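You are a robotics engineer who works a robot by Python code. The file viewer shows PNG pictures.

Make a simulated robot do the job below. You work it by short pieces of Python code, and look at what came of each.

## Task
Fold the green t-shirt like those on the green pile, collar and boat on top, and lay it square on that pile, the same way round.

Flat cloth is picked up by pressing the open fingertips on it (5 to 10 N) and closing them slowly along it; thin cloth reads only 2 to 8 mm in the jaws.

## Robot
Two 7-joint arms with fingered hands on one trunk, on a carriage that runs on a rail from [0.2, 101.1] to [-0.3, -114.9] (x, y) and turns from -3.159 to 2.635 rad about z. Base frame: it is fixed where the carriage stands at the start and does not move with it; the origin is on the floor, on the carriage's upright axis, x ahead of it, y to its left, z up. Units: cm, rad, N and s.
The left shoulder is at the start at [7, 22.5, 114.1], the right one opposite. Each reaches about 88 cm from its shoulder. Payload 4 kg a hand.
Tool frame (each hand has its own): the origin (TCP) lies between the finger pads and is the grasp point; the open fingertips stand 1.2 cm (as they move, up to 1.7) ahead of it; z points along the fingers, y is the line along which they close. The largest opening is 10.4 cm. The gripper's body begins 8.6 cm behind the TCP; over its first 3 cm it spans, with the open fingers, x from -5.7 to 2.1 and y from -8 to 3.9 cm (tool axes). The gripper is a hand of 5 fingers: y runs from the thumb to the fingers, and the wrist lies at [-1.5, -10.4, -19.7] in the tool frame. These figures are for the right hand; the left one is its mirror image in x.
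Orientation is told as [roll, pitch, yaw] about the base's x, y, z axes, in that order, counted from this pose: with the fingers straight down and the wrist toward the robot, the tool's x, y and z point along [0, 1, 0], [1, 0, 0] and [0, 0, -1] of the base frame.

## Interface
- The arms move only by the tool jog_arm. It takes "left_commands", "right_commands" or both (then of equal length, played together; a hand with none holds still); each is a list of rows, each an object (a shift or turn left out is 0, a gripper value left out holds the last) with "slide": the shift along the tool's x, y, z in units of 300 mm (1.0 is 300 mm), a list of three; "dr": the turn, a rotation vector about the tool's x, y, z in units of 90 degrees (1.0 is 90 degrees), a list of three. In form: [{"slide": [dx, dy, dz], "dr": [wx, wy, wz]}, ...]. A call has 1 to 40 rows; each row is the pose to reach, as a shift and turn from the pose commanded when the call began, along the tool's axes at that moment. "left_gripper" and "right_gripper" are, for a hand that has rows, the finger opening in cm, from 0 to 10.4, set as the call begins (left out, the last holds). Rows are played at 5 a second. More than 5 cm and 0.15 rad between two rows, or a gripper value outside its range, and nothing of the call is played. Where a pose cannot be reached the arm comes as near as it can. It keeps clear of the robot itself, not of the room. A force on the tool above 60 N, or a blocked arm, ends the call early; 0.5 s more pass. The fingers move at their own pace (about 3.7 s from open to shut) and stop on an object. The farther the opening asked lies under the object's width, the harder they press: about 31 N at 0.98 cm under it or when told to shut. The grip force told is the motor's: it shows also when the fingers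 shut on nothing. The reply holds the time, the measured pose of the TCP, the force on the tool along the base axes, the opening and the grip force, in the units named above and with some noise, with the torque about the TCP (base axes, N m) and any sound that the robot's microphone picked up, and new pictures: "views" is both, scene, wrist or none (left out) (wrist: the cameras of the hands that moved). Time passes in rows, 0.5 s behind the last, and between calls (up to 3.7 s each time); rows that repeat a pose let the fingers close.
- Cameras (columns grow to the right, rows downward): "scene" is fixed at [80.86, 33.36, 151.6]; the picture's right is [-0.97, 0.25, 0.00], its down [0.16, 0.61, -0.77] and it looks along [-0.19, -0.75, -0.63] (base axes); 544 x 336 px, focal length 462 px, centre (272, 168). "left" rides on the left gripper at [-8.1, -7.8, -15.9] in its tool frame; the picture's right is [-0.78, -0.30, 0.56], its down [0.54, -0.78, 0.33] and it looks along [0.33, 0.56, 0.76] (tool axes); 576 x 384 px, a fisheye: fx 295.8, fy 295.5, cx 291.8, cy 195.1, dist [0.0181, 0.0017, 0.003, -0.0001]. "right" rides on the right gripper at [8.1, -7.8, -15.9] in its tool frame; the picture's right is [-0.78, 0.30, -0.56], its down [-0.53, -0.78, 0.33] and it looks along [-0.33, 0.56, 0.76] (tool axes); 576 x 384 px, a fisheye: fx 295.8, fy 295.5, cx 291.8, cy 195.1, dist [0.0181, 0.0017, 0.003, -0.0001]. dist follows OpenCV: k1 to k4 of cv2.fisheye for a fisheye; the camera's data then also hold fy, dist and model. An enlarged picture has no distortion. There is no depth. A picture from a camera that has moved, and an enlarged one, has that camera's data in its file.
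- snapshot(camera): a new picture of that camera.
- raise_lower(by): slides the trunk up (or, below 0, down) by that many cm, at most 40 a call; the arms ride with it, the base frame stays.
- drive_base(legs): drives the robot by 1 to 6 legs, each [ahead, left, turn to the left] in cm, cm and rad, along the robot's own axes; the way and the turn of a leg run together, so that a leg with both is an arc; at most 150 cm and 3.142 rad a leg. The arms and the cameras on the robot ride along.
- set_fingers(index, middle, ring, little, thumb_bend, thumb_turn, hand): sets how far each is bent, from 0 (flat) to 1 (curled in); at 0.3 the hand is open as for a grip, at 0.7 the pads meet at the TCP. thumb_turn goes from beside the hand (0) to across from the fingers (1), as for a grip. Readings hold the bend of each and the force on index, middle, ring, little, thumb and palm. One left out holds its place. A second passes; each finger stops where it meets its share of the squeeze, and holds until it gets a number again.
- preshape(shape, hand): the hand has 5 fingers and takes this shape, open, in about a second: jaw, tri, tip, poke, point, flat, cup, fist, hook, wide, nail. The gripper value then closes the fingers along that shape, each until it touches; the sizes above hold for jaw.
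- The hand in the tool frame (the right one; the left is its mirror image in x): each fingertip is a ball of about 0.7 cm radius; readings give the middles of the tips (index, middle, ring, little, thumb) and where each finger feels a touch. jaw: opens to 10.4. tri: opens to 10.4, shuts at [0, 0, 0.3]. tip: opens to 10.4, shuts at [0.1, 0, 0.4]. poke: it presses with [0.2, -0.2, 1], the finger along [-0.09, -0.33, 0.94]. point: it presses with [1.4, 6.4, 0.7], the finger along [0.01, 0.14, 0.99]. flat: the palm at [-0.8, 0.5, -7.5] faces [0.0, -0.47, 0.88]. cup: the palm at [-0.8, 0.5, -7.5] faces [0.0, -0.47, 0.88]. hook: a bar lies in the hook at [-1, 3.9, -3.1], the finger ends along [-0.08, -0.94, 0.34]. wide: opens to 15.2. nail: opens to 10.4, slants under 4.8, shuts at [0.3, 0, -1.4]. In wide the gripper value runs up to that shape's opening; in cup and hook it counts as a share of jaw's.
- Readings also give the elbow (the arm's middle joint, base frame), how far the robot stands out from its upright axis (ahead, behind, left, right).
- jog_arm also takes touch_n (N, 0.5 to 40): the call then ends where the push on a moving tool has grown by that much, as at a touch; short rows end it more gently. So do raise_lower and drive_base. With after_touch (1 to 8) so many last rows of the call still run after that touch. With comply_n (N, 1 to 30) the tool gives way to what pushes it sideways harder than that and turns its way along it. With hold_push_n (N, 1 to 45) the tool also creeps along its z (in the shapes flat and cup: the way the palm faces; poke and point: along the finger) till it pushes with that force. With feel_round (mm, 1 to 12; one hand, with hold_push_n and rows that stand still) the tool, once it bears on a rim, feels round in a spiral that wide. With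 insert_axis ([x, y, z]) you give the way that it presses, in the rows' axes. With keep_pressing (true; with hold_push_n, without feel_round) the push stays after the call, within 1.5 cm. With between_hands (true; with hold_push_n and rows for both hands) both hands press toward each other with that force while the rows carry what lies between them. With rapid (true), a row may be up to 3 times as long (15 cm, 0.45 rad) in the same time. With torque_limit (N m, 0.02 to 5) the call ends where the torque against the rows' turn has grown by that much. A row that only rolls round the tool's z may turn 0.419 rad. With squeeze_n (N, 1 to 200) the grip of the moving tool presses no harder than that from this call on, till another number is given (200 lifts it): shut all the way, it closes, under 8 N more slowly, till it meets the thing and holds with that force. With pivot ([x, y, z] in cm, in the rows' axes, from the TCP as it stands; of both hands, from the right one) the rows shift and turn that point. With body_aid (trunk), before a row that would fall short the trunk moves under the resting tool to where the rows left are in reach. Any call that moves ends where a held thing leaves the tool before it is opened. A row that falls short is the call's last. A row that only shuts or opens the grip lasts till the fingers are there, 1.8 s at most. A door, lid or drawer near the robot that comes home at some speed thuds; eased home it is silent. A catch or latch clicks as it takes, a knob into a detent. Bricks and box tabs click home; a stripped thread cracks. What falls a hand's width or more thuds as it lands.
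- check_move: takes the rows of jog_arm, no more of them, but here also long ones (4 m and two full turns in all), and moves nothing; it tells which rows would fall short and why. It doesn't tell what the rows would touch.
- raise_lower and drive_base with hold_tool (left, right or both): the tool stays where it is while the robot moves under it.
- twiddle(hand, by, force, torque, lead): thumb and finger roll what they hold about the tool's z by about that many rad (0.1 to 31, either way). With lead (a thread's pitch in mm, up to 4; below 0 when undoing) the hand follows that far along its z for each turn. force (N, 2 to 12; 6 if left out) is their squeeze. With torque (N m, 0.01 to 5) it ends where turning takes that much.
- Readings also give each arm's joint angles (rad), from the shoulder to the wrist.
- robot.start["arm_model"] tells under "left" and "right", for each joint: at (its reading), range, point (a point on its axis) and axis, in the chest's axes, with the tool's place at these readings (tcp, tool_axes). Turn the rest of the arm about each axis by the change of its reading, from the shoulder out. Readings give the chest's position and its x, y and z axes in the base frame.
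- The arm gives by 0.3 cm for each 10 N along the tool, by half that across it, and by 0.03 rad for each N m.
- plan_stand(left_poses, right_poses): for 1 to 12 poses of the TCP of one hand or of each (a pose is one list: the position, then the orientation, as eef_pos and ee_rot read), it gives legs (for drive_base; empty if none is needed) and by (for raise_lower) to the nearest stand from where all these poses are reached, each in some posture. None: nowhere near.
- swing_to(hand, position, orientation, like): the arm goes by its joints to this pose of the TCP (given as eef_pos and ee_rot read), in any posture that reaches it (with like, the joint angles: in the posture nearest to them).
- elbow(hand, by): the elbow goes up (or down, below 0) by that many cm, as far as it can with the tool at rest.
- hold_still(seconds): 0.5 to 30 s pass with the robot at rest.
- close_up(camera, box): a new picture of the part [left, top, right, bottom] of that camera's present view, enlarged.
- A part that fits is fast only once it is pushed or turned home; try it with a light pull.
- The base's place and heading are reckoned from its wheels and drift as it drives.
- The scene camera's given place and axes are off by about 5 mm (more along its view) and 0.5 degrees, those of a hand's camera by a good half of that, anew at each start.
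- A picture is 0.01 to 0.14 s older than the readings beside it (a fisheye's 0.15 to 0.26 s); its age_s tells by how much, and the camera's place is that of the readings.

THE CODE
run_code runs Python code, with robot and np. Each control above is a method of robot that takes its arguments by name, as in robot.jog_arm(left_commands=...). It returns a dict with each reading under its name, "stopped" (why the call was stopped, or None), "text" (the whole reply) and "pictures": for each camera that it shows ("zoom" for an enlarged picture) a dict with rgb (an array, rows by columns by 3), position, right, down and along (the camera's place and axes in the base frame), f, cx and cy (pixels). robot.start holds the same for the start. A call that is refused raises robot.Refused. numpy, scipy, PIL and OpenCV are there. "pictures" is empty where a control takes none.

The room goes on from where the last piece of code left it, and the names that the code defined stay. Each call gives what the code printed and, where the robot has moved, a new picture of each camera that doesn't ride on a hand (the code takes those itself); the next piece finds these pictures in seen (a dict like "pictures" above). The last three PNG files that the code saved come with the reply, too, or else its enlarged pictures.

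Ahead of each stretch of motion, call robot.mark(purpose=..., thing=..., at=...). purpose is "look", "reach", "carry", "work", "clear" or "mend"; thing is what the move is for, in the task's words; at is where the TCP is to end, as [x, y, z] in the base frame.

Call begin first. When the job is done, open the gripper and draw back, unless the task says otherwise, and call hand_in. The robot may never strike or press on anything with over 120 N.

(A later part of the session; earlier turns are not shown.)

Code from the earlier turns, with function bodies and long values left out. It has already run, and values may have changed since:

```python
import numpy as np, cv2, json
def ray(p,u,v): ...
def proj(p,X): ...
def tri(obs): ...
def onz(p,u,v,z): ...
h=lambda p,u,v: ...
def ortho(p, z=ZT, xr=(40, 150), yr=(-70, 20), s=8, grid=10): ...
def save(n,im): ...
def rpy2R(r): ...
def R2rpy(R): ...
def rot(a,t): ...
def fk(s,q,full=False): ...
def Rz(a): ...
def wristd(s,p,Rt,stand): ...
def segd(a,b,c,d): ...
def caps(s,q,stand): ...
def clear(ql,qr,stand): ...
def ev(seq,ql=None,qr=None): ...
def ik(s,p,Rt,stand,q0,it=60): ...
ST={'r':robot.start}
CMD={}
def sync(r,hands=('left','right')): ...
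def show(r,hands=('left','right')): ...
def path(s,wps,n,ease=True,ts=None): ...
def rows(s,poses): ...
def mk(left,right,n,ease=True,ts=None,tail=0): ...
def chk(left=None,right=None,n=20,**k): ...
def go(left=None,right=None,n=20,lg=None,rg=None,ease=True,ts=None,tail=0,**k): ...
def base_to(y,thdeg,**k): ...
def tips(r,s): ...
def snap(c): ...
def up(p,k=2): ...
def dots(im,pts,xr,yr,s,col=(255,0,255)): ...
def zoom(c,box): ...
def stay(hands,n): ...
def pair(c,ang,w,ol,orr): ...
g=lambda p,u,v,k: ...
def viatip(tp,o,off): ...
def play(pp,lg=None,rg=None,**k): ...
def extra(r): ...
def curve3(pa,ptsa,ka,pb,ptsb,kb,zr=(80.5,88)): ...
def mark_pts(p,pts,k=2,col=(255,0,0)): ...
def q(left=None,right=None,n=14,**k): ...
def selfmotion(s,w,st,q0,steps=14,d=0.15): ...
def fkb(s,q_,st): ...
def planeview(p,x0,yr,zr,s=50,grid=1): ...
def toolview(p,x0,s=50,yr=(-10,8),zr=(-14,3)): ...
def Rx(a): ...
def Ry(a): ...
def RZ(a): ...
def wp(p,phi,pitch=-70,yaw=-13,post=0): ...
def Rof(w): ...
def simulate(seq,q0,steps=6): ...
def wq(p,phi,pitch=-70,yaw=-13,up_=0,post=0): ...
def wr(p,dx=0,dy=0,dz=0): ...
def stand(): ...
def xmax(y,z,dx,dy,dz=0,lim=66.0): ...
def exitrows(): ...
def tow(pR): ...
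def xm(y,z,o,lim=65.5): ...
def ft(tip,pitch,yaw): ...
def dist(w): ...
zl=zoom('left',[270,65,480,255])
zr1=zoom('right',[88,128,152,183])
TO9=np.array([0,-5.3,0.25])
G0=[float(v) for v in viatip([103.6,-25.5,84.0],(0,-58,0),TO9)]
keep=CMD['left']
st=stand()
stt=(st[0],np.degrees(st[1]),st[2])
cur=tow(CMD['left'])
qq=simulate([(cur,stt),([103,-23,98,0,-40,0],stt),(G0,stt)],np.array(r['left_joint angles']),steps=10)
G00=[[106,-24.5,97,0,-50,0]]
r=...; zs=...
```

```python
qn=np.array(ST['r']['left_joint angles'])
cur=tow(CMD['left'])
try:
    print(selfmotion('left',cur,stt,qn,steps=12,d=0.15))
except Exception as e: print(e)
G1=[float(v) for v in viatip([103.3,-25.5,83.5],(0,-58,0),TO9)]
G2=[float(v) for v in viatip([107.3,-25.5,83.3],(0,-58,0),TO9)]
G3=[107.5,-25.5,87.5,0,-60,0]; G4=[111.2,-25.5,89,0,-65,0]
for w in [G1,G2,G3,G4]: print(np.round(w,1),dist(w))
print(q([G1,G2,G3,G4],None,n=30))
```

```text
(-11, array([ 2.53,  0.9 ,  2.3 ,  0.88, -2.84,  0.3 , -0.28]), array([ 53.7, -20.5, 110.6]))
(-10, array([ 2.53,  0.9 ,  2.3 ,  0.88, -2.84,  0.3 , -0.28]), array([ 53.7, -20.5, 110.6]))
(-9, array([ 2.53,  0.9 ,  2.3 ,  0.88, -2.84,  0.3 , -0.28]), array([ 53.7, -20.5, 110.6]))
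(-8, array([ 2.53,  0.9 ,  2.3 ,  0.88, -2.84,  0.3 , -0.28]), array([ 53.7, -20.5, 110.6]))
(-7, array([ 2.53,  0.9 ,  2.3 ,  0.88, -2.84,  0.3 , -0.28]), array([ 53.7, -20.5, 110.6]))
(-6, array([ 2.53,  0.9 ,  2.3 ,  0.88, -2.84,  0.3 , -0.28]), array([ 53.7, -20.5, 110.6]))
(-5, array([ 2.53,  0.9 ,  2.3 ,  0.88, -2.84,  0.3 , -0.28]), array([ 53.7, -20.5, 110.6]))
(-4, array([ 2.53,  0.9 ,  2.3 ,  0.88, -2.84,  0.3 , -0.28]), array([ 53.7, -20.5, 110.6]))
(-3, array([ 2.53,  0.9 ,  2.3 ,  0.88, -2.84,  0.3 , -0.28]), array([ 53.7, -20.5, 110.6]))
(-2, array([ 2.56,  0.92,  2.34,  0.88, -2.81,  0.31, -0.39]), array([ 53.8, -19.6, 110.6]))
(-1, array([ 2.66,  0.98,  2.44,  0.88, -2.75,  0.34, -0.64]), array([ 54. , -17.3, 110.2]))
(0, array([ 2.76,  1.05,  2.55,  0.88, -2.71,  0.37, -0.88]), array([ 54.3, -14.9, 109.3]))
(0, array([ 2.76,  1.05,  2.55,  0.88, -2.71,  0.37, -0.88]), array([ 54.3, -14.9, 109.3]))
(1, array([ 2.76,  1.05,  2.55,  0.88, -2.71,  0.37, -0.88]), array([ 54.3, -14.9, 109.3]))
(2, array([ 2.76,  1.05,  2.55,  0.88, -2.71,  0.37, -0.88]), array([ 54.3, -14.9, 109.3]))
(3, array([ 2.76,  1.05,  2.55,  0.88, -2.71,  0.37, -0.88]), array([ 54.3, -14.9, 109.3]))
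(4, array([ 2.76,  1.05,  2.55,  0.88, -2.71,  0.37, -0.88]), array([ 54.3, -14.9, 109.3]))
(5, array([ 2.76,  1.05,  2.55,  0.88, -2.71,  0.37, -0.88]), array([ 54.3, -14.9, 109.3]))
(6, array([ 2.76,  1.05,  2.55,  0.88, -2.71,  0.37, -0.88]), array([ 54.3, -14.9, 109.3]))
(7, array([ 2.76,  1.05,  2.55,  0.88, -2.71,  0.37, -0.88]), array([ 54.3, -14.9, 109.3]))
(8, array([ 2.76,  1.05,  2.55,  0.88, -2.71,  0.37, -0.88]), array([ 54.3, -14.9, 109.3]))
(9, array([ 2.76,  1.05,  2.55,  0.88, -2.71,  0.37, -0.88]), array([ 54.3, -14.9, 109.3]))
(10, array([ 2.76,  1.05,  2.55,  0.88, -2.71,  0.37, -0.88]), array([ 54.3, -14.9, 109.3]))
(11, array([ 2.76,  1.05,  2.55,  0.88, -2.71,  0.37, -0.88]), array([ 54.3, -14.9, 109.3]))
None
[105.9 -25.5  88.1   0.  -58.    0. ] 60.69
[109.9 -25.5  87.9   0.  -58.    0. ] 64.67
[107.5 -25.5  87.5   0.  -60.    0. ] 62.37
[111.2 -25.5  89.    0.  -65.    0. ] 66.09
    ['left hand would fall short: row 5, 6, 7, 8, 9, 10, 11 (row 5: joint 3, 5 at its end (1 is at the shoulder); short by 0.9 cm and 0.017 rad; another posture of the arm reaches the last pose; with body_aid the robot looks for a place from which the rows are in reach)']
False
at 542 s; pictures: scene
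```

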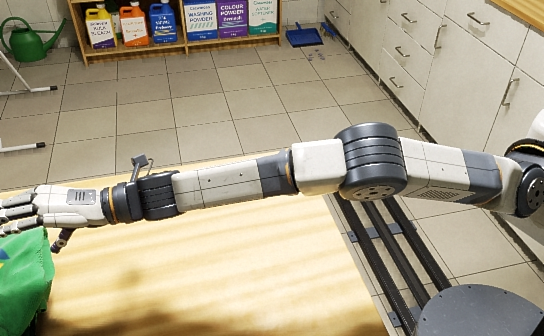

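```python
def gpath(yaw,y=-25.5,roll=0,p1=-58):
    return [[float(v) for v in viatip([103.3,y,83.5],(roll,p1,yaw),TO9)],[float(v) for v in viatip([107.3,y,83.3],(roll,p1,yaw),TO9)],[107.5,y,87.5,roll,p1-2,yaw],[110.9,y,89,roll,p1-6,yaw]]
for yaw in [-10,-5,5,10,15]:
    print(yaw,q(gpath(yaw),None,n=30))
for yaw in [-5,0,5,10]:
    print('yaw',yaw); simulate([(cur,stt)]+[(w,stt) for w in gpath(yaw)],qn,steps=8)
```

```text
['left hand would fall short: row 4, 5, 6, 7, 8, 9, 10, 11, 12, 13, 14, 15, 16, 17, 18, 19, 20, 21, 22, 23, 24, 25, 26, 27, 28, 29, 30 (row 4: joint 3, 5 at its end (1 is at the shoulder); short by 1.0 cm and 0.017 rad; another posture of the arm reaches the last pose; with body_aid the robot looks for a place from which the rows are in reach)']
-10 False
    ['left hand would fall short: row 5, 6, 7, 8, 9, 10, 11, 12, 13, 14, 15, 16, 17, 18, 19, 20, 21, 22, 23, 24, 25 (row 5: joint 3, 5 at its end (1 is at the shoulder); short by 1.1 cm and 0.035 rad; another posture of the arm reaches the last pose; with body_aid the robot looks for a place from which the rows are in reach)']
-5 False
    ['every row is in reach']
5 True
    ['every row is in reach']
10 True
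    ['left hand would fall short: row 29, 30 (row 29: the arm is stretched; short by 0.4 cm and 0.0 rad; no clear posture reaches the last pose from here; with body_aid the robot looks for a place from which the rows are in reach)']
15 False
yaw -5
[105.9 -25.7  88.1] (-18.82, np.float64(-70.35921724206509), 95.01) [ 1.29  0.69  1.5   0.94 -2.76  0.47  1.55] [np.float64(0.0), np.float64(0.0)]
[109.9 -25.7  87.9] (-18.82, np.float64(-70.35921724206509), 95.01) [ 1.26  0.89  1.41  0.54 -2.5   0.27  1.4 ] [np.float64(0.01), np.float64(0.0)]
[107.5 -25.5  87.5] (-18.82, np.float64(-70.35921724206509), 95.01) [ 1.21  0.76  1.46  0.8  -2.55  0.39  1.46] [np.float64(0.0), np.float64(0.0)]
[110.9 -25.5  89. ] (-18.82, np.float64(-70.35921724206509), 95.01) [ 1.25  0.99  1.4   0.34 -1.78  0.28  0.7 ] [np.float64(0.01), np.float64(0.0)]
yaw 0
[105.9 -25.5  88.1] (-18.82, np.float64(-70.35921724206509), 95.01) [ 1.75  0.72  1.95  0.94 -2.73  0.52  0.69] [np.float64(0.0), np.float64(0.0)]
[109.9 -25.5  87.9] (-18.82, np.float64(-70.35921724206509), 95.01) [ 1.61  0.89  1.96  0.55 -2.49  0.33  0.54] [np.float64(0.01), np.float64(0.0)]
[107.5 -25.5  87.5] (-18.82, np.float64(-70.35921724206509), 95.01) [ 1.66  0.78  1.96  0.8  -2.58  0.49  0.62] [np.float64(0.0), np.float64(0.0)]
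[110.9 -25.5  89. ] (-18.82, np.float64(-70.35921724206509), 95.01) [ 1.51  0.98  2.04  0.35 -2.16  0.37  0.21] [np.float64(0.01), np.float64(0.0)]
yaw 5
[105.9 -25.3  88.1] (-18.82, np.float64(-70.35921724206509), 95.01) [ 2.28  0.99  2.55  0.93 -2.8   0.69 -0.31] [np.float64(0.0), np.float64(0.0)]
[109.9 -25.3  87.9] (-18.82, np.float64(-70.35921724206509), 95.01) [ 1.86  1.    2.55  0.53 -2.51  0.44 -0.25] [np.float64(0.01), np.float64(0.0)]
[107.5 -25.5  87.5] (-18.82, np.float64(-70.35921724206509), 95.01) [ 2.01  0.93  2.46  0.79 -2.65  0.62 -0.12] [np.float64(0.01), np.float64(0.0)]
[110.9 -25.5  89. ] (-18.82, np.float64(-70.35921724206509), 95.01) [ 1.61  1.02  2.55  0.31 -2.28  0.44 -0.29] [np.float64(0.01), np.float64(0.0)]
yaw 10
[105.9 -25.   88.1] (-18.82, np.float64(-70.35921724206509), 95.01) [ 2.2   0.95  2.55  0.9  -2.6   0.7  -0.4 ] [np.float64(0.0), np.float64(0.0)]
[109.9 -25.   87.9] (-18.82, np.float64(-70.35921724206509), 95.01) [ 1.8   0.98  2.55  0.48 -2.2   0.46 -0.5 ] [np.float64(0.01), np.float64(0.0)]
[107.5 -25.5  87.5] (-18.82, np.float64(-70.35921724206509), 95.01) [ 1.94  0.89  2.44  0.75 -2.39  0.6  -0.27] [np.float64(0.01), np.float64(0.0)]
[110.9 -25.5  89. ] (-18.82, np.float64(-70.35921724206509), 95.01) [ 1.5   1.02  2.55  0.17 -1.83  0.45 -0.65] [np.float64(0.13), np.float64(0.0)]
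at 542 s; pictures: scene
```

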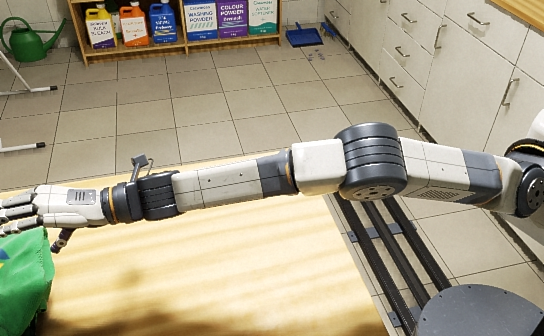

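```python
GP=gpath(7); GP[-1][5]=1
if q(GP,None,n=30):
    r=go(left=GP[:1],n=8); print(r['left_joint angles']); print(tips(r,'left'))
    pl=snap('left'); zr=zoom('right',[75,110,165,190]); zs=zoom('scene',[0,215,120,335])
    save('a.png',planeview(pl,106,(-38,-12),(79,95),s=40)); save('b.png',zs['rgb']); save('c.png',up(pl,2)); print(pl['position'])
```

```text
['every row is in reach']
t 544.3 stopped None base [-0.14, -18.82, -1.228] chest [-0.04, -18.73, 95.12]
  left [105.89, -25.16, 88.14] [ -0.7 -57.7   7.4] F [-1.0, 1.8, -0.6] w 8.99 g 0.0 ff [0.0, 0.0, 0.1, 0.0, 0.0, 0.0] el [55.7, -22.4, 105.2]
  >> left joints allow a turn about the tool's z of: [0.175, -1.047]
[2.248, 0.977, 2.552, 0.918, -2.726, 0.689, -0.342]
[[109.0484019  -25.36035667  92.2808157 ]
 [108.8005567  -23.66757799  92.31036404]
 [108.338748   -21.96843348  92.60369089]
 [106.7893061  -20.68814456  93.37640692]
 [103.36330426 -25.51119706  83.6006422 ]]
[ 89.28 -35.28  90.2 ]
at 544 s; pictures: scene, a.png, b.png, c.png
```

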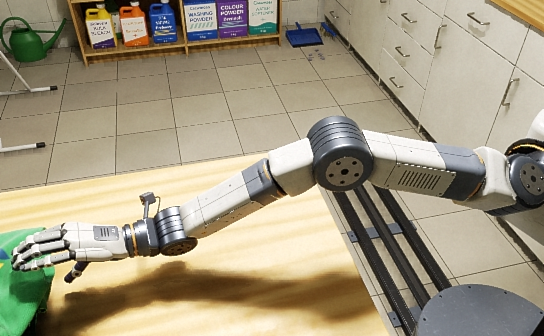

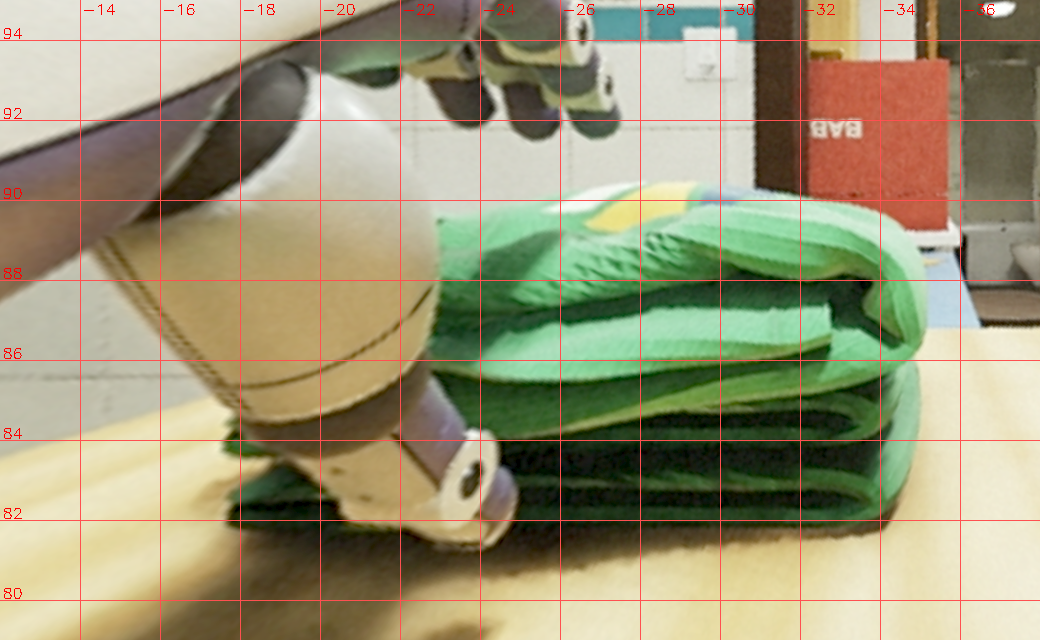

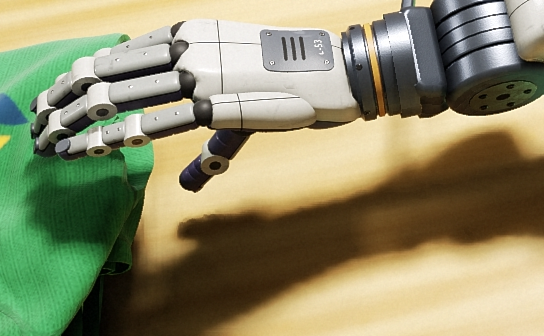

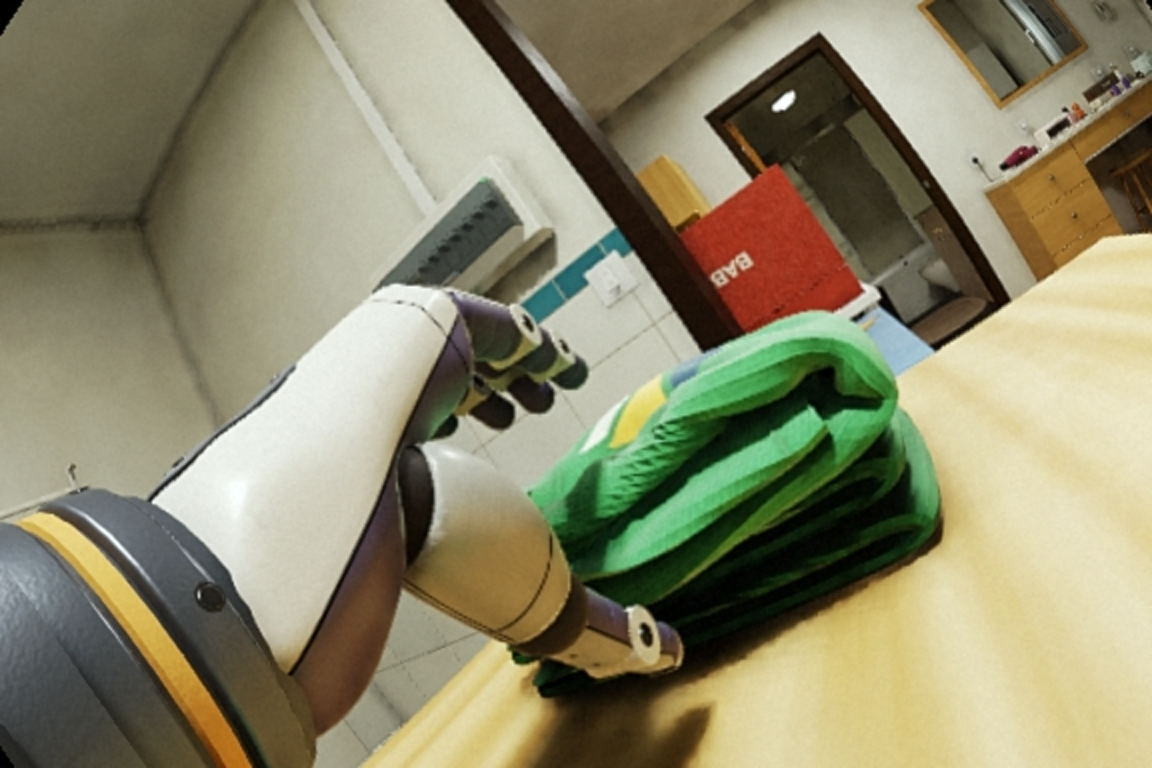

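```python
TO8=np.array([0,-4.85,0.28]); o=(0,-58,7)
H1=[[float(v) for v in viatip([105.0,-25.5,82.75],o,(TO8+TO9)/2)],[float(v) for v in viatip([107.15,-25.5,82.7],o,TO8)]]
H2=[[float(v) for v in viatip([107.25,-25.5,86.5],(0,-60,7),np.array([0,-1.15,0.35]))]]
print(np.round(H1,1),np.round(H2,1))
if q(H1+H2,None,n=20):
    r=go(left=H1,n=6,lg=8); print(tips(r,'left')[4])
    pl0=snap('left')
    if r['stopped'] is None:
        r=go(left=H2,n=14,lg=0,tail=4,ease=False); print(tips(r,'left'))
    pl=snap('left'); zr=zoom('right',[75,110,165,190]); zs=zoom('scene',[0,215,120,335])
    save('a.png',up(pl0,2)); save('b.png',zr['rgb']); save('c.png',up(pl,2)); print(pl['position'])
```

```text
[[107.4 -25.2  87.2   0.  -58.    7. ]
 [109.5 -25.2  87.    0.  -58.    7. ]] [[107.5 -25.5  87.7   0.  -60.    7. ]]
    ['every row is in reach']
t 545.7 stopped None base [-0.14, -18.82, -1.228] chest [-0.04, -18.72, 95.08]
  left [109.43, -25.19, 87.01] [ -0.6 -57.6   7.3] F [-1.3, 2.1, -0.7] w 8.22 g 0.0 ff [0.0, 0.1, 0.0, 0.0, 0.0, 0.1] el [56.7, -24.4, 98.6]
  >> left joints allow a turn about the tool's z of: [0.175, -0.175]
[107.05169285 -25.46595764  82.77319667]
t 549.9 stopped None base [-0.14, -18.82, -1.228] chest [-0.12, -18.72, 95.01]
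  left [107.42, -25.47, 87.94] [ -0.5 -60.1   7.1] F [0.0, 2.5, 3.7] w 0.0 g 31.4 ff [0.0, 0.1, 0.1, 0.0, 0.0, 0.0] el [54.9, -30.6, 98.3]
  >> left_mean force: [0.2, 2.54, 3.09]
  >> right_mean force: [0.84, 0.22, -0.73]
  >> left joints allow a turn about the tool's z of: [0.349, -0.698]
[[108.19234068 -25.96291613  88.13422555]
 [107.98424017 -24.20613737  87.92039719]
 [107.21916861 -22.78487143  88.00205892]
 [107.93157635 -21.10247512  92.11304637]
 [106.94630975 -25.5517339   86.5434911 ]]
[ 90.72 -35.55  89.23]
at 551 s; pictures: scene, a.png, b.png, c.png
```

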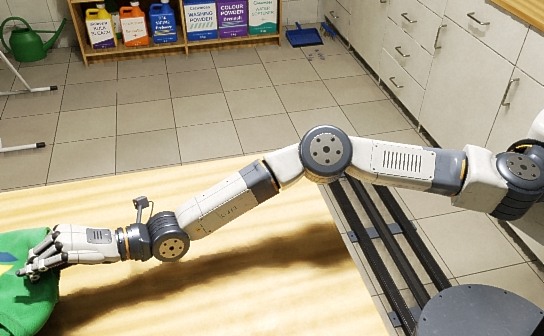

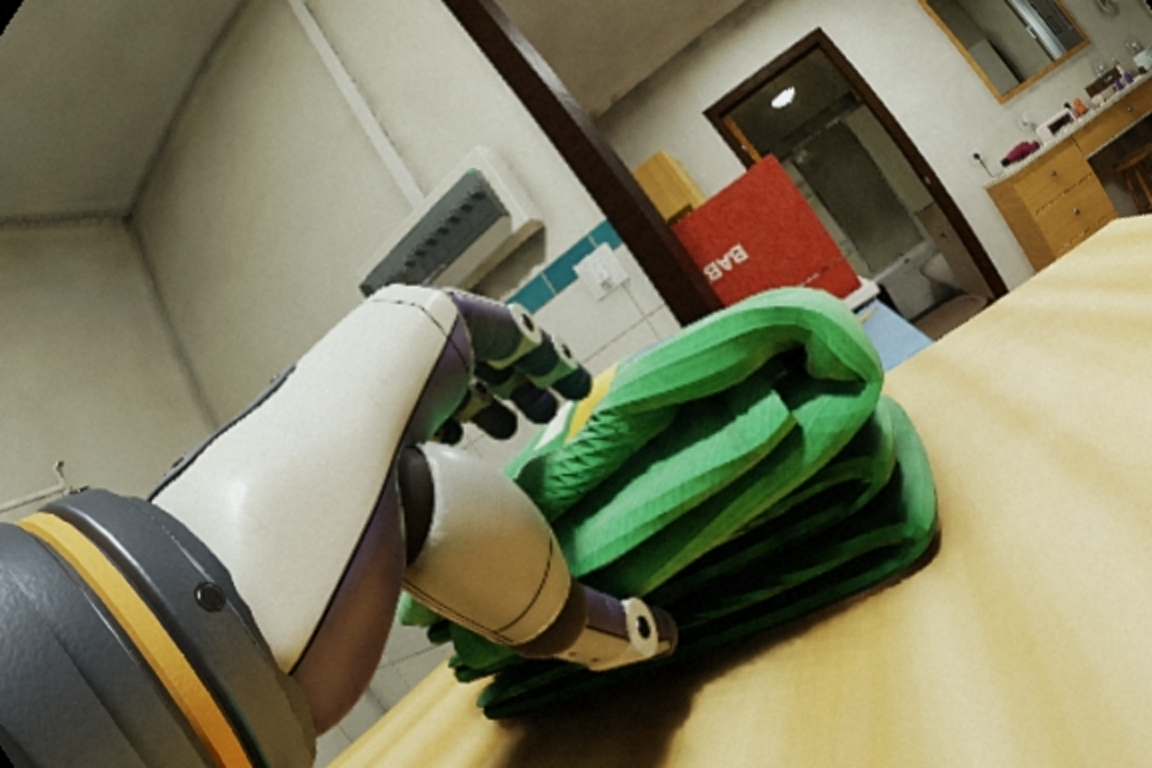

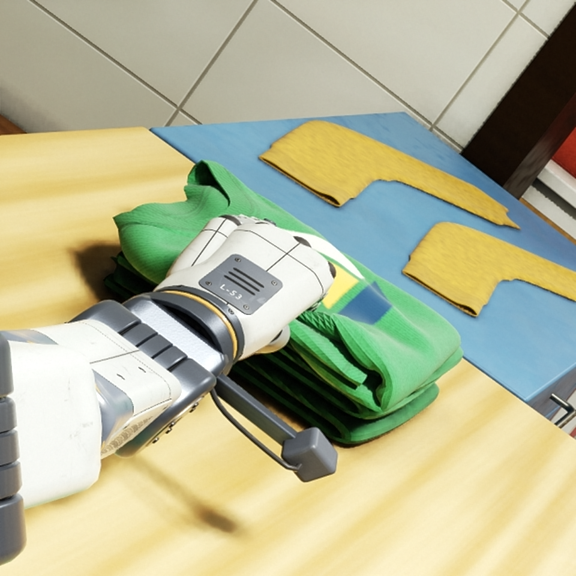

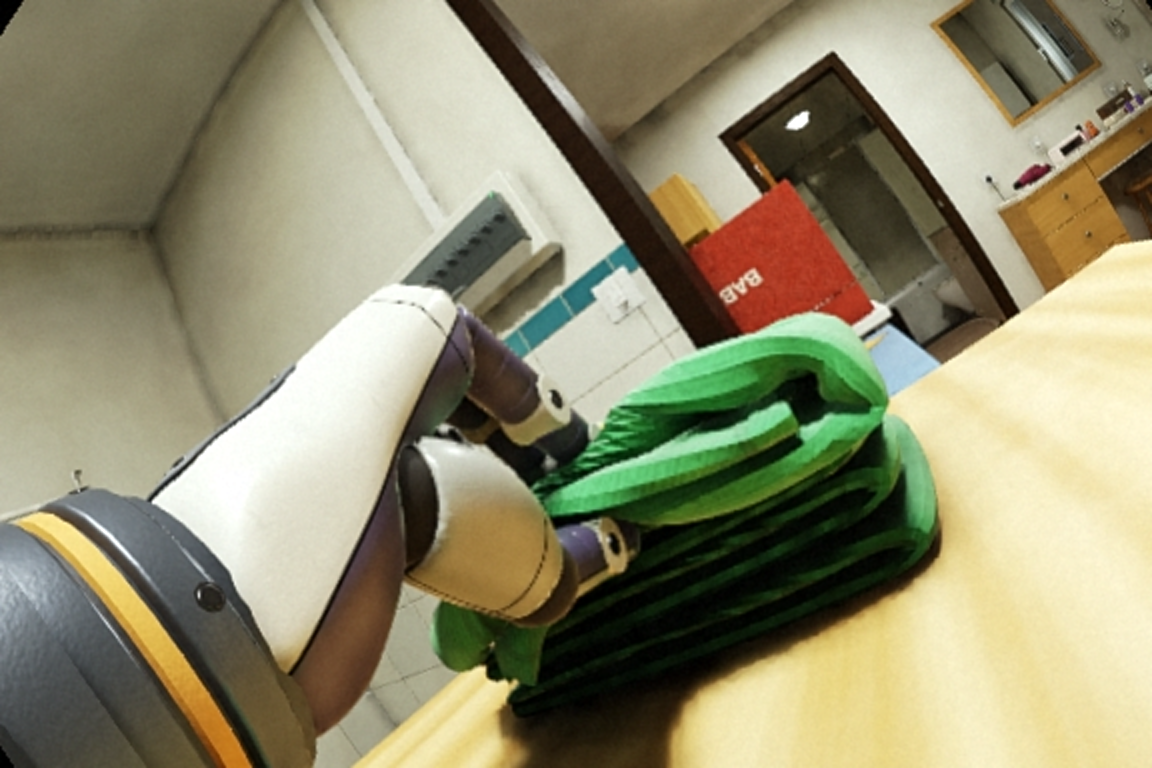

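```python
robot.mark(purpose='carry',thing='green t-shirt',at=[111.1,-25.5,89.2])
zr_before=zr
J1=[[107.6,-25.5,89.0,0,-63,7],[109.5,-25.5,89.5,0,-66,4]]
J2=[[111.0,-25.5,89.4,0,-66,2]]
print([dist(w) for w in J1+J2])
if q(J1+J2,None,n=14):
    r=go(left=J1,n=8); print(r['left_joint angles'])
    pl=snap('left'); zr=zoom('right',[75,110,165,190]); zs=zoom('scene',[0,215,120,335])
    save('a.png',zs['rgb']); save('b.png',zr['rgb']); save('c.png',up(pl,2)); print(pl['position'])
```

```text
[62.72, 64.52, 65.94]
    ['every row is in reach']
t 552.9 stopped None base [-0.14, -18.82, -1.228] chest [-0.05, -18.72, 95.01]
  left [109.51, -25.4, 89.23] [  0.  -65.6   4.2] F [-1.8, 2.4, -1.0] w 0.0 g 30.8 ff [0.1, 0.1, 0.0, 0.1, 0.0, 0.0] el [56.1, -27.6, 95.4]
  >> left joints allow a turn about the tool's z of: [1.047, -0.524]
[1.641, 0.885, 2.131, 0.557, -2.231, 0.492, 0.096]
[ 92.38 -34.8   88.79]
at 553 s; pictures: scene, a.png, b.png, c.png
```

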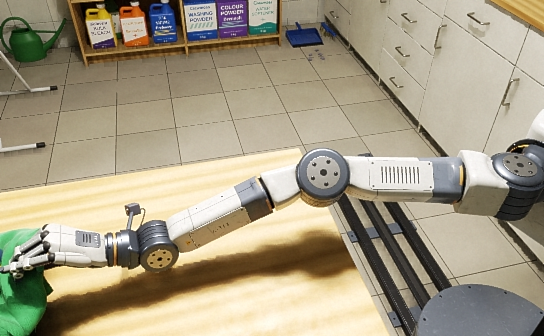

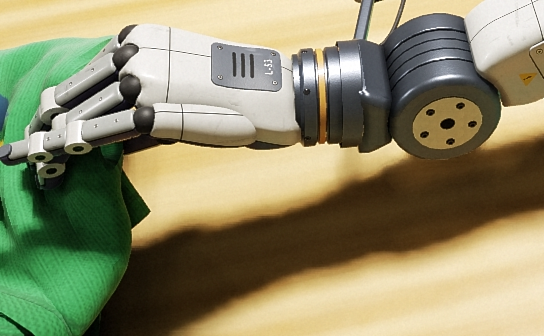

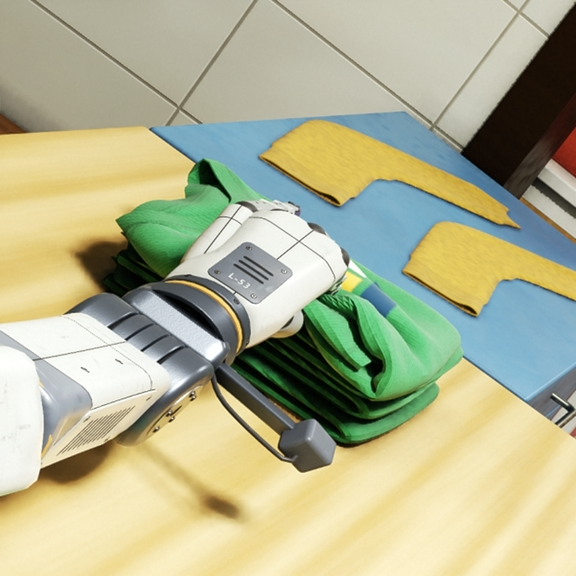

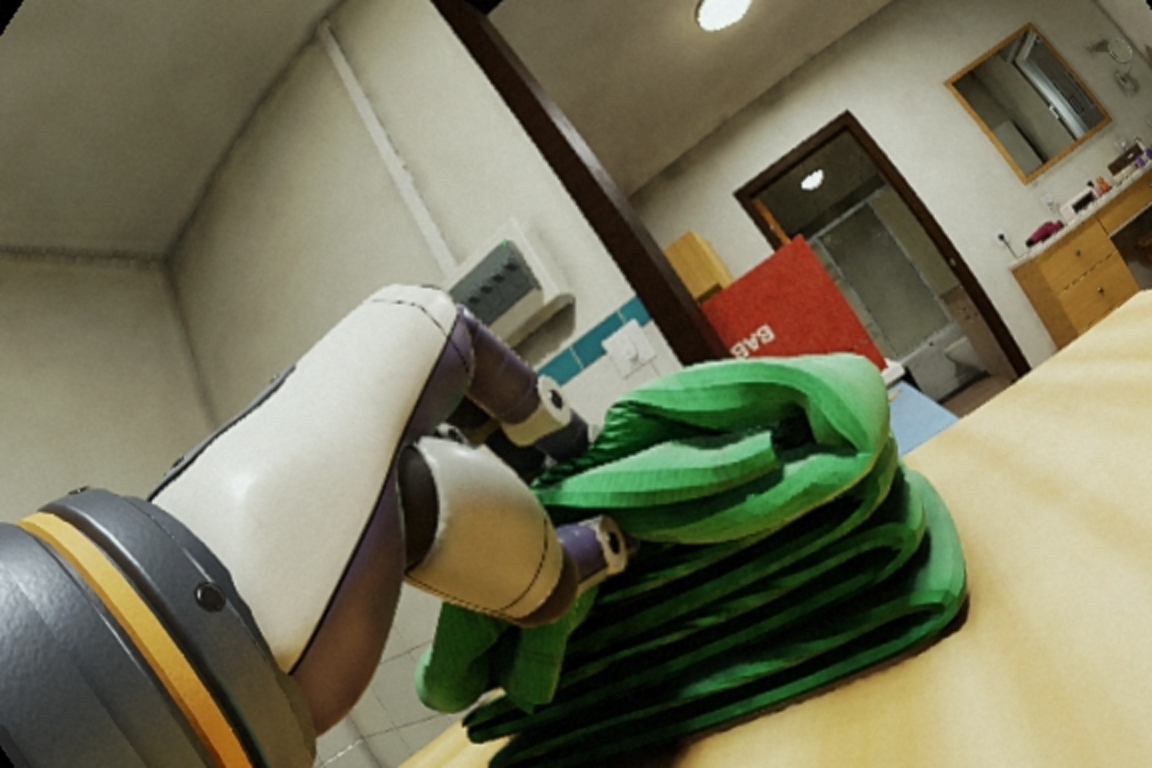

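```python
zr2=zoom('right',[88,128,152,183]); save('b.png',up(zr2,2))
zl2=zoom('left',[200,165,490,380]); save('a.png',up(zl2,2))
save('c.png',planeview(pl,108,(-38,-12),(79,95),s=40))
```

```text
at 553 s; pictures: b.png, a.png, c.png
```

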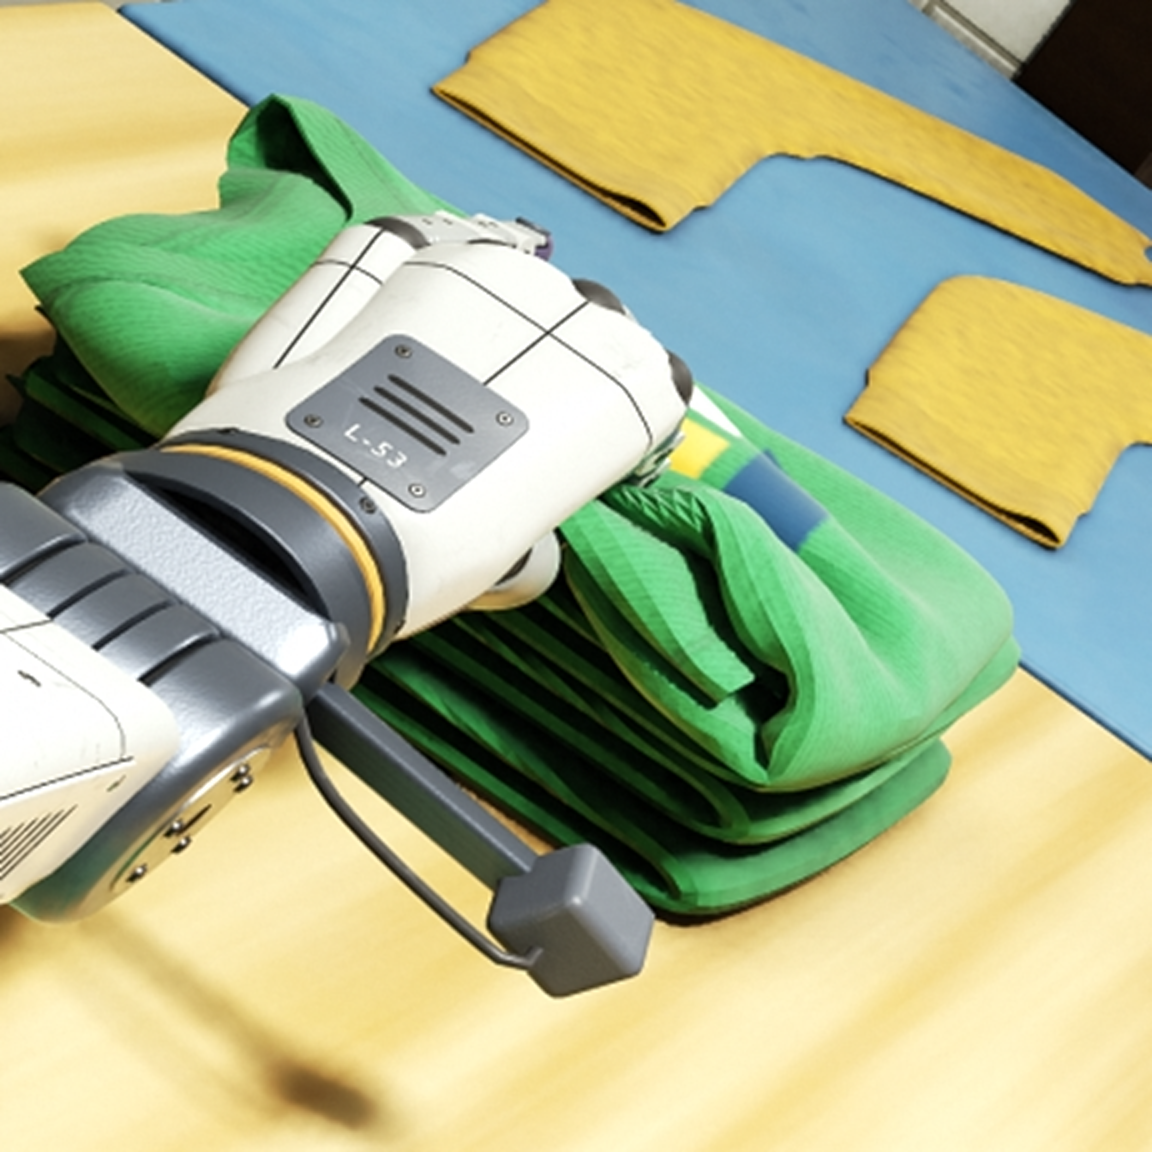

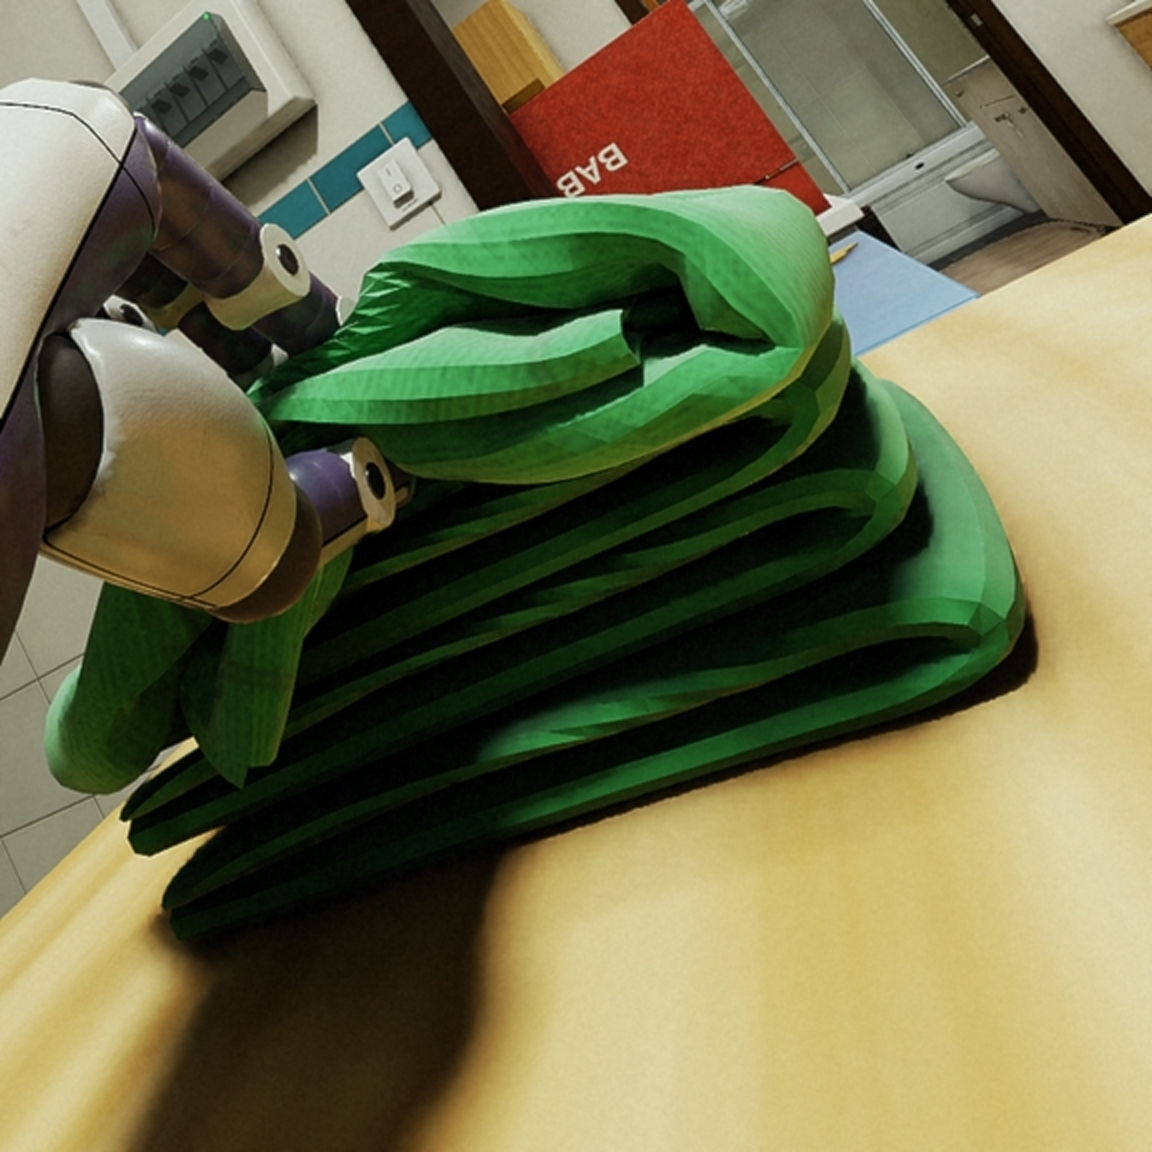

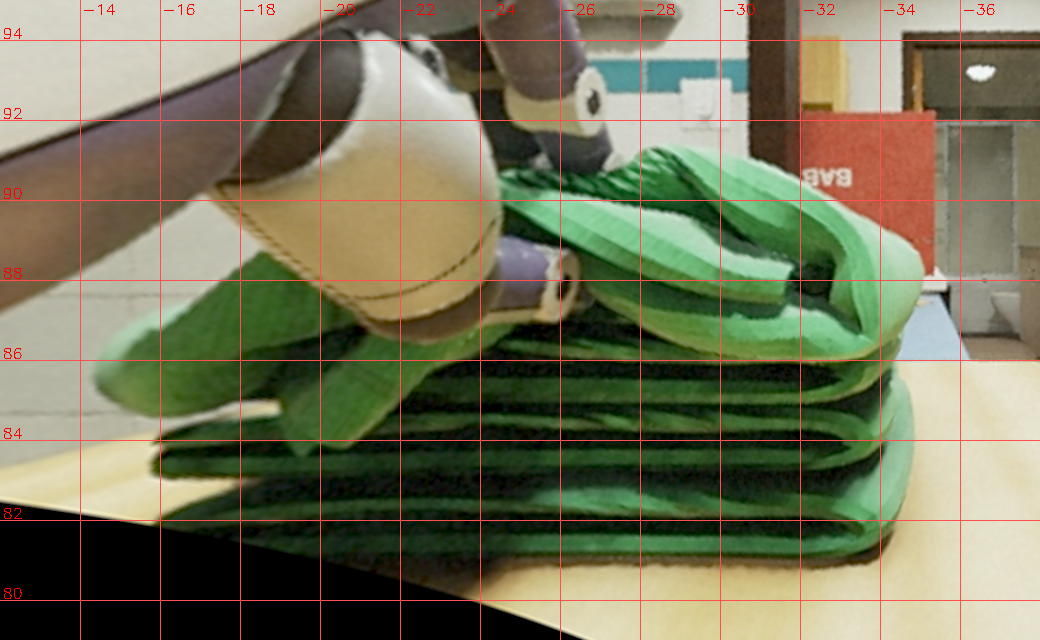

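```python
robot.mark(purpose='mend',thing='green t-shirt',at=[107.2,-25.6,88.2])
U1=[[107.2,-25.6,88.3,0,-61,7]]
TO5=np.array([0,-3.5,0.35])
U2=[[float(v) for v in viatip([106.3,-25.6,84.6],(0,-59,7),np.array([0,-2.6,0.35]))],[float(v) for v in viatip([104.6,-25.6,83.6],(0,-58,7),TO5)],[float(v) for v in viatip([102.6,-25.6,84.8],(0,-57,8),TO5)],[float(v) for v in viatip([102.0,-25,91],(0,-50,8),TO5)],[103,-23.5,100,0,-36,6]]
print(np.round(U2,1))
if q(U1+U2,None,n=30):
    r=go(left=U1,n=6)
    robot.mark(purpose='clear',thing='green t-shirt',at=U2[-1][:3])
    r=go(left=U2[:2],n=9,lg=5.5,ease=False)
    r=go(left=U2[2:],n=11); print(r['left_joint angles'])
    pl=snap('left'); zr1=zoom('right',[88,128,152,183]); zs=zoom('scene',[0,215,120,335])
    save('a.png',zs['rgb']); save('b.png',up(zr1,2)); save('c.png',up(pl,2)); print(pl['position'])
```

```text
[[107.3 -25.5  87.    0.  -59.    7. ]
 [106.1 -25.4  86.8   0.  -58.    7. ]
 [104.2 -25.4  87.9   0.  -57.    8. ]
 [104.  -24.7  93.9   0.  -50.    8. ]
 [103.  -23.5 100.    0.  -36.    6. ]]
    ['every row is in reach']
t 554.6 stopped None base [-0.14, -18.82, -1.228] chest [-0.06, -18.72, 94.96]
  left [107.21, -25.65, 88.43] [ -0.2 -61.3   7.5] F [0.1, 2.3, -0.2] w 0.0 g 30.8 ff [0.1, 0.0, 0.1, 0.0, 0.1, 0.0] el [54.6, -31.1, 98.4]
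  >> left joints allow a turn about the tool's z of: [0.349, -0.698]
t 556.8 stopped None base [-0.14, -18.82, -1.228] chest [-0.05, -18.73, 94.96]
  left [106.21, -25.51, 86.83] [  0.  -58.4   7. ] F [-1.0, 1.9, -0.8] w 5.53 g 0.1 ff [0.0, 0.0, 0.1, 0.0, 0.0, 0.1] el [54.2, -32.0, 99.0]
  >> left joints allow a turn about the tool's z of: [0.349, -0.873]
t 559.5 stopped None base [-0.14, -18.82, -1.228] chest [-0.04, -18.72, 94.96]
  left [103.02, -23.57, 100.03] [ -0.1 -36.2   6.1] F [-0.5, 1.2, -0.6] w 5.53 g 0.0 ff [0.0, 0.0, 0.0, 0.0, 0.1, 0.0] el [51.1, -27.1, 112.6]
  >> left joints allow a turn about the tool's z of: [0.873, -0.873]
[2.372, 0.681, 1.909, 0.869, -2.501, -0.152, -0.106]
[ 88.2  -33.29 108.38]
at 560 s; pictures: scene, a.png, b.png, c.png
```

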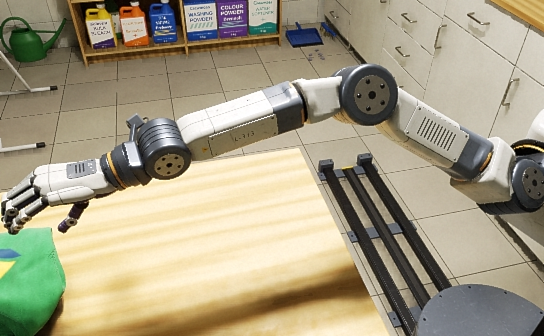

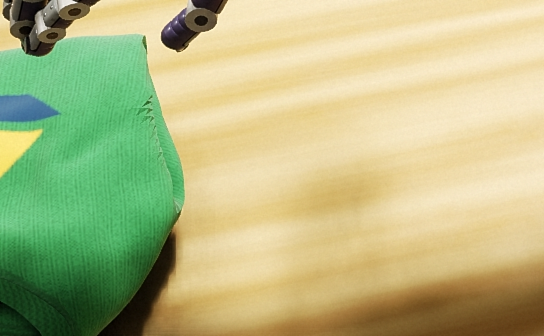

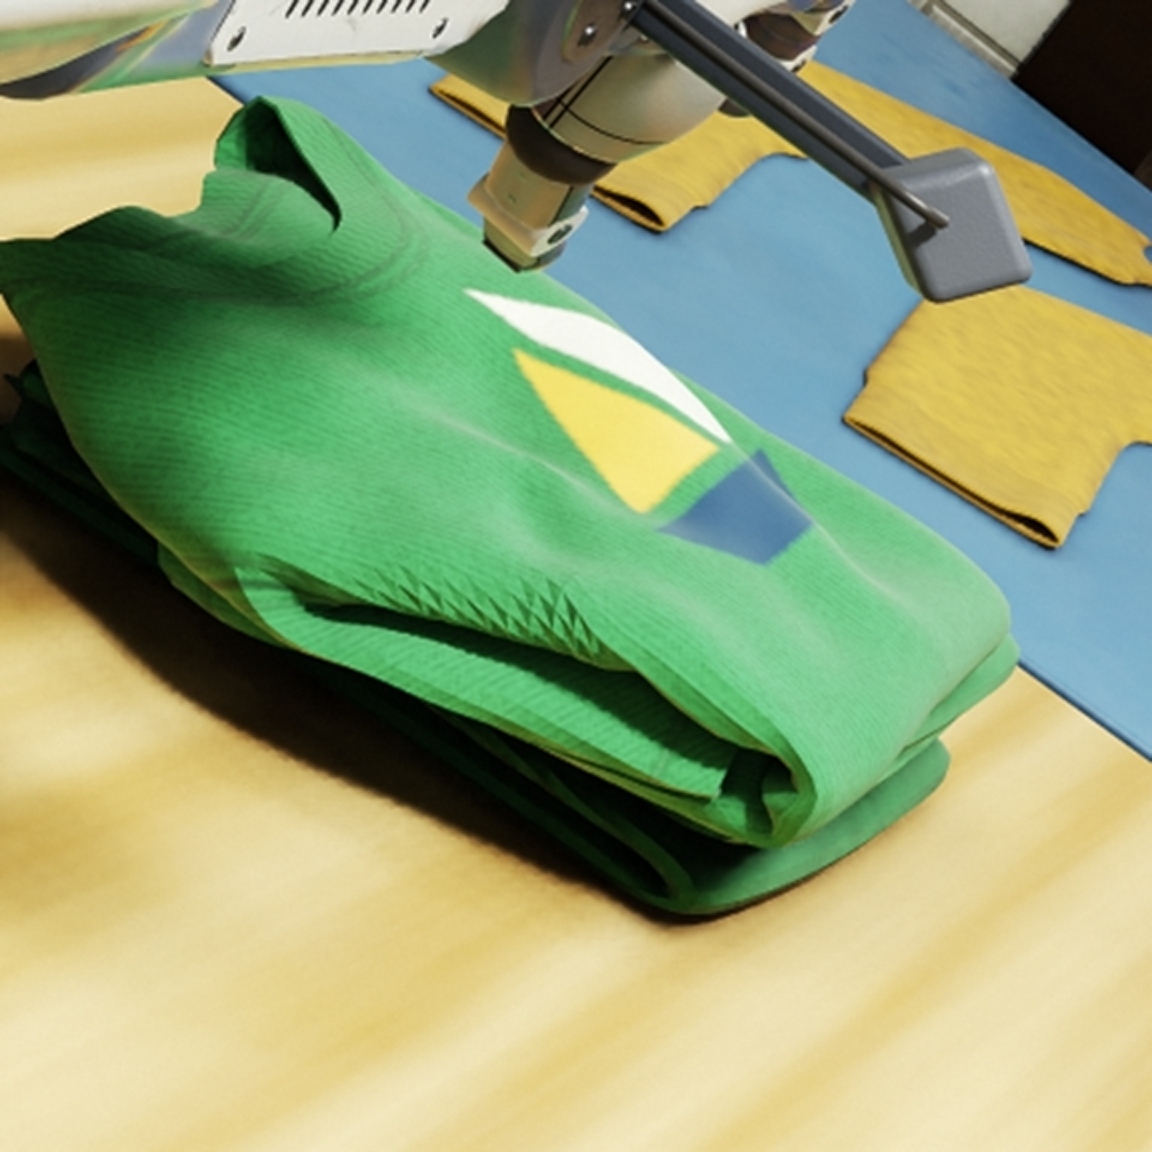

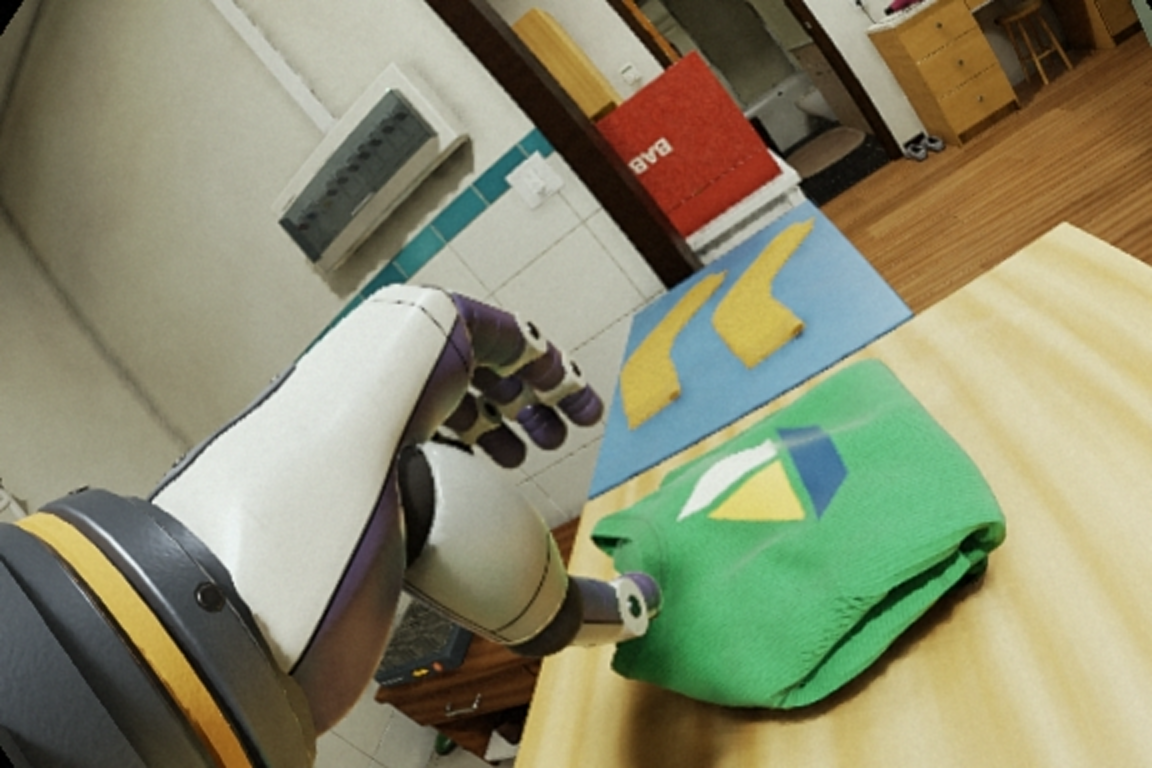

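```python
zl=zoom('left',[290,165,510,365]); save('a.png',up(zl,2))
save('b.png',ortho(pl,88.5,(98,135),(-42,-4),22,5))
for nm,a,b in [('sail tip',(678,520),(465,290)),('yellow top',(709,518),(513,349)),('yellow corner',(804,520),(644,513)),('hull near',(818,521),(661,530)),('fold near',(1004,535),(785,845)),('collar far',(592,535),(258,97)),('armpit',(778,700),(240,575)),('fold far',(872,360),(1005,600))]:
    print(nm,tri([g(pl,*a,2),g(zr1,*b,2)]))
print(tri([g(pl,778,700,2),g(zs,178,213,1)]))
```

```text
sail tip (array([114.74, -18.85,  89.82]), [0.46, 0.46])
yellow top (array([113.51, -21.01,  89.81]), [0.48, 0.48])
yellow corner (array([109.14, -26.83,  90.26]), [0.31, 0.31])
hull near (array([108.33, -27.58,  90.52]), [0.31, 0.31])
fold near (array([106.2 , -34.89,  86.32]), [0.36, 0.36])
collar far (array([118.88, -10.75,  89.01]), [0.48, 0.48])
armpit (array([103.87, -22.06,  84.84]), [0.56, 0.56])
fold far (array([117.86, -33.26,  90.83]), [0.13, 0.13])
(array([104.09, -22.42,  84.3 ]), [0.06, 0.06])
at 560 s; pictures: a.png, b.png
```

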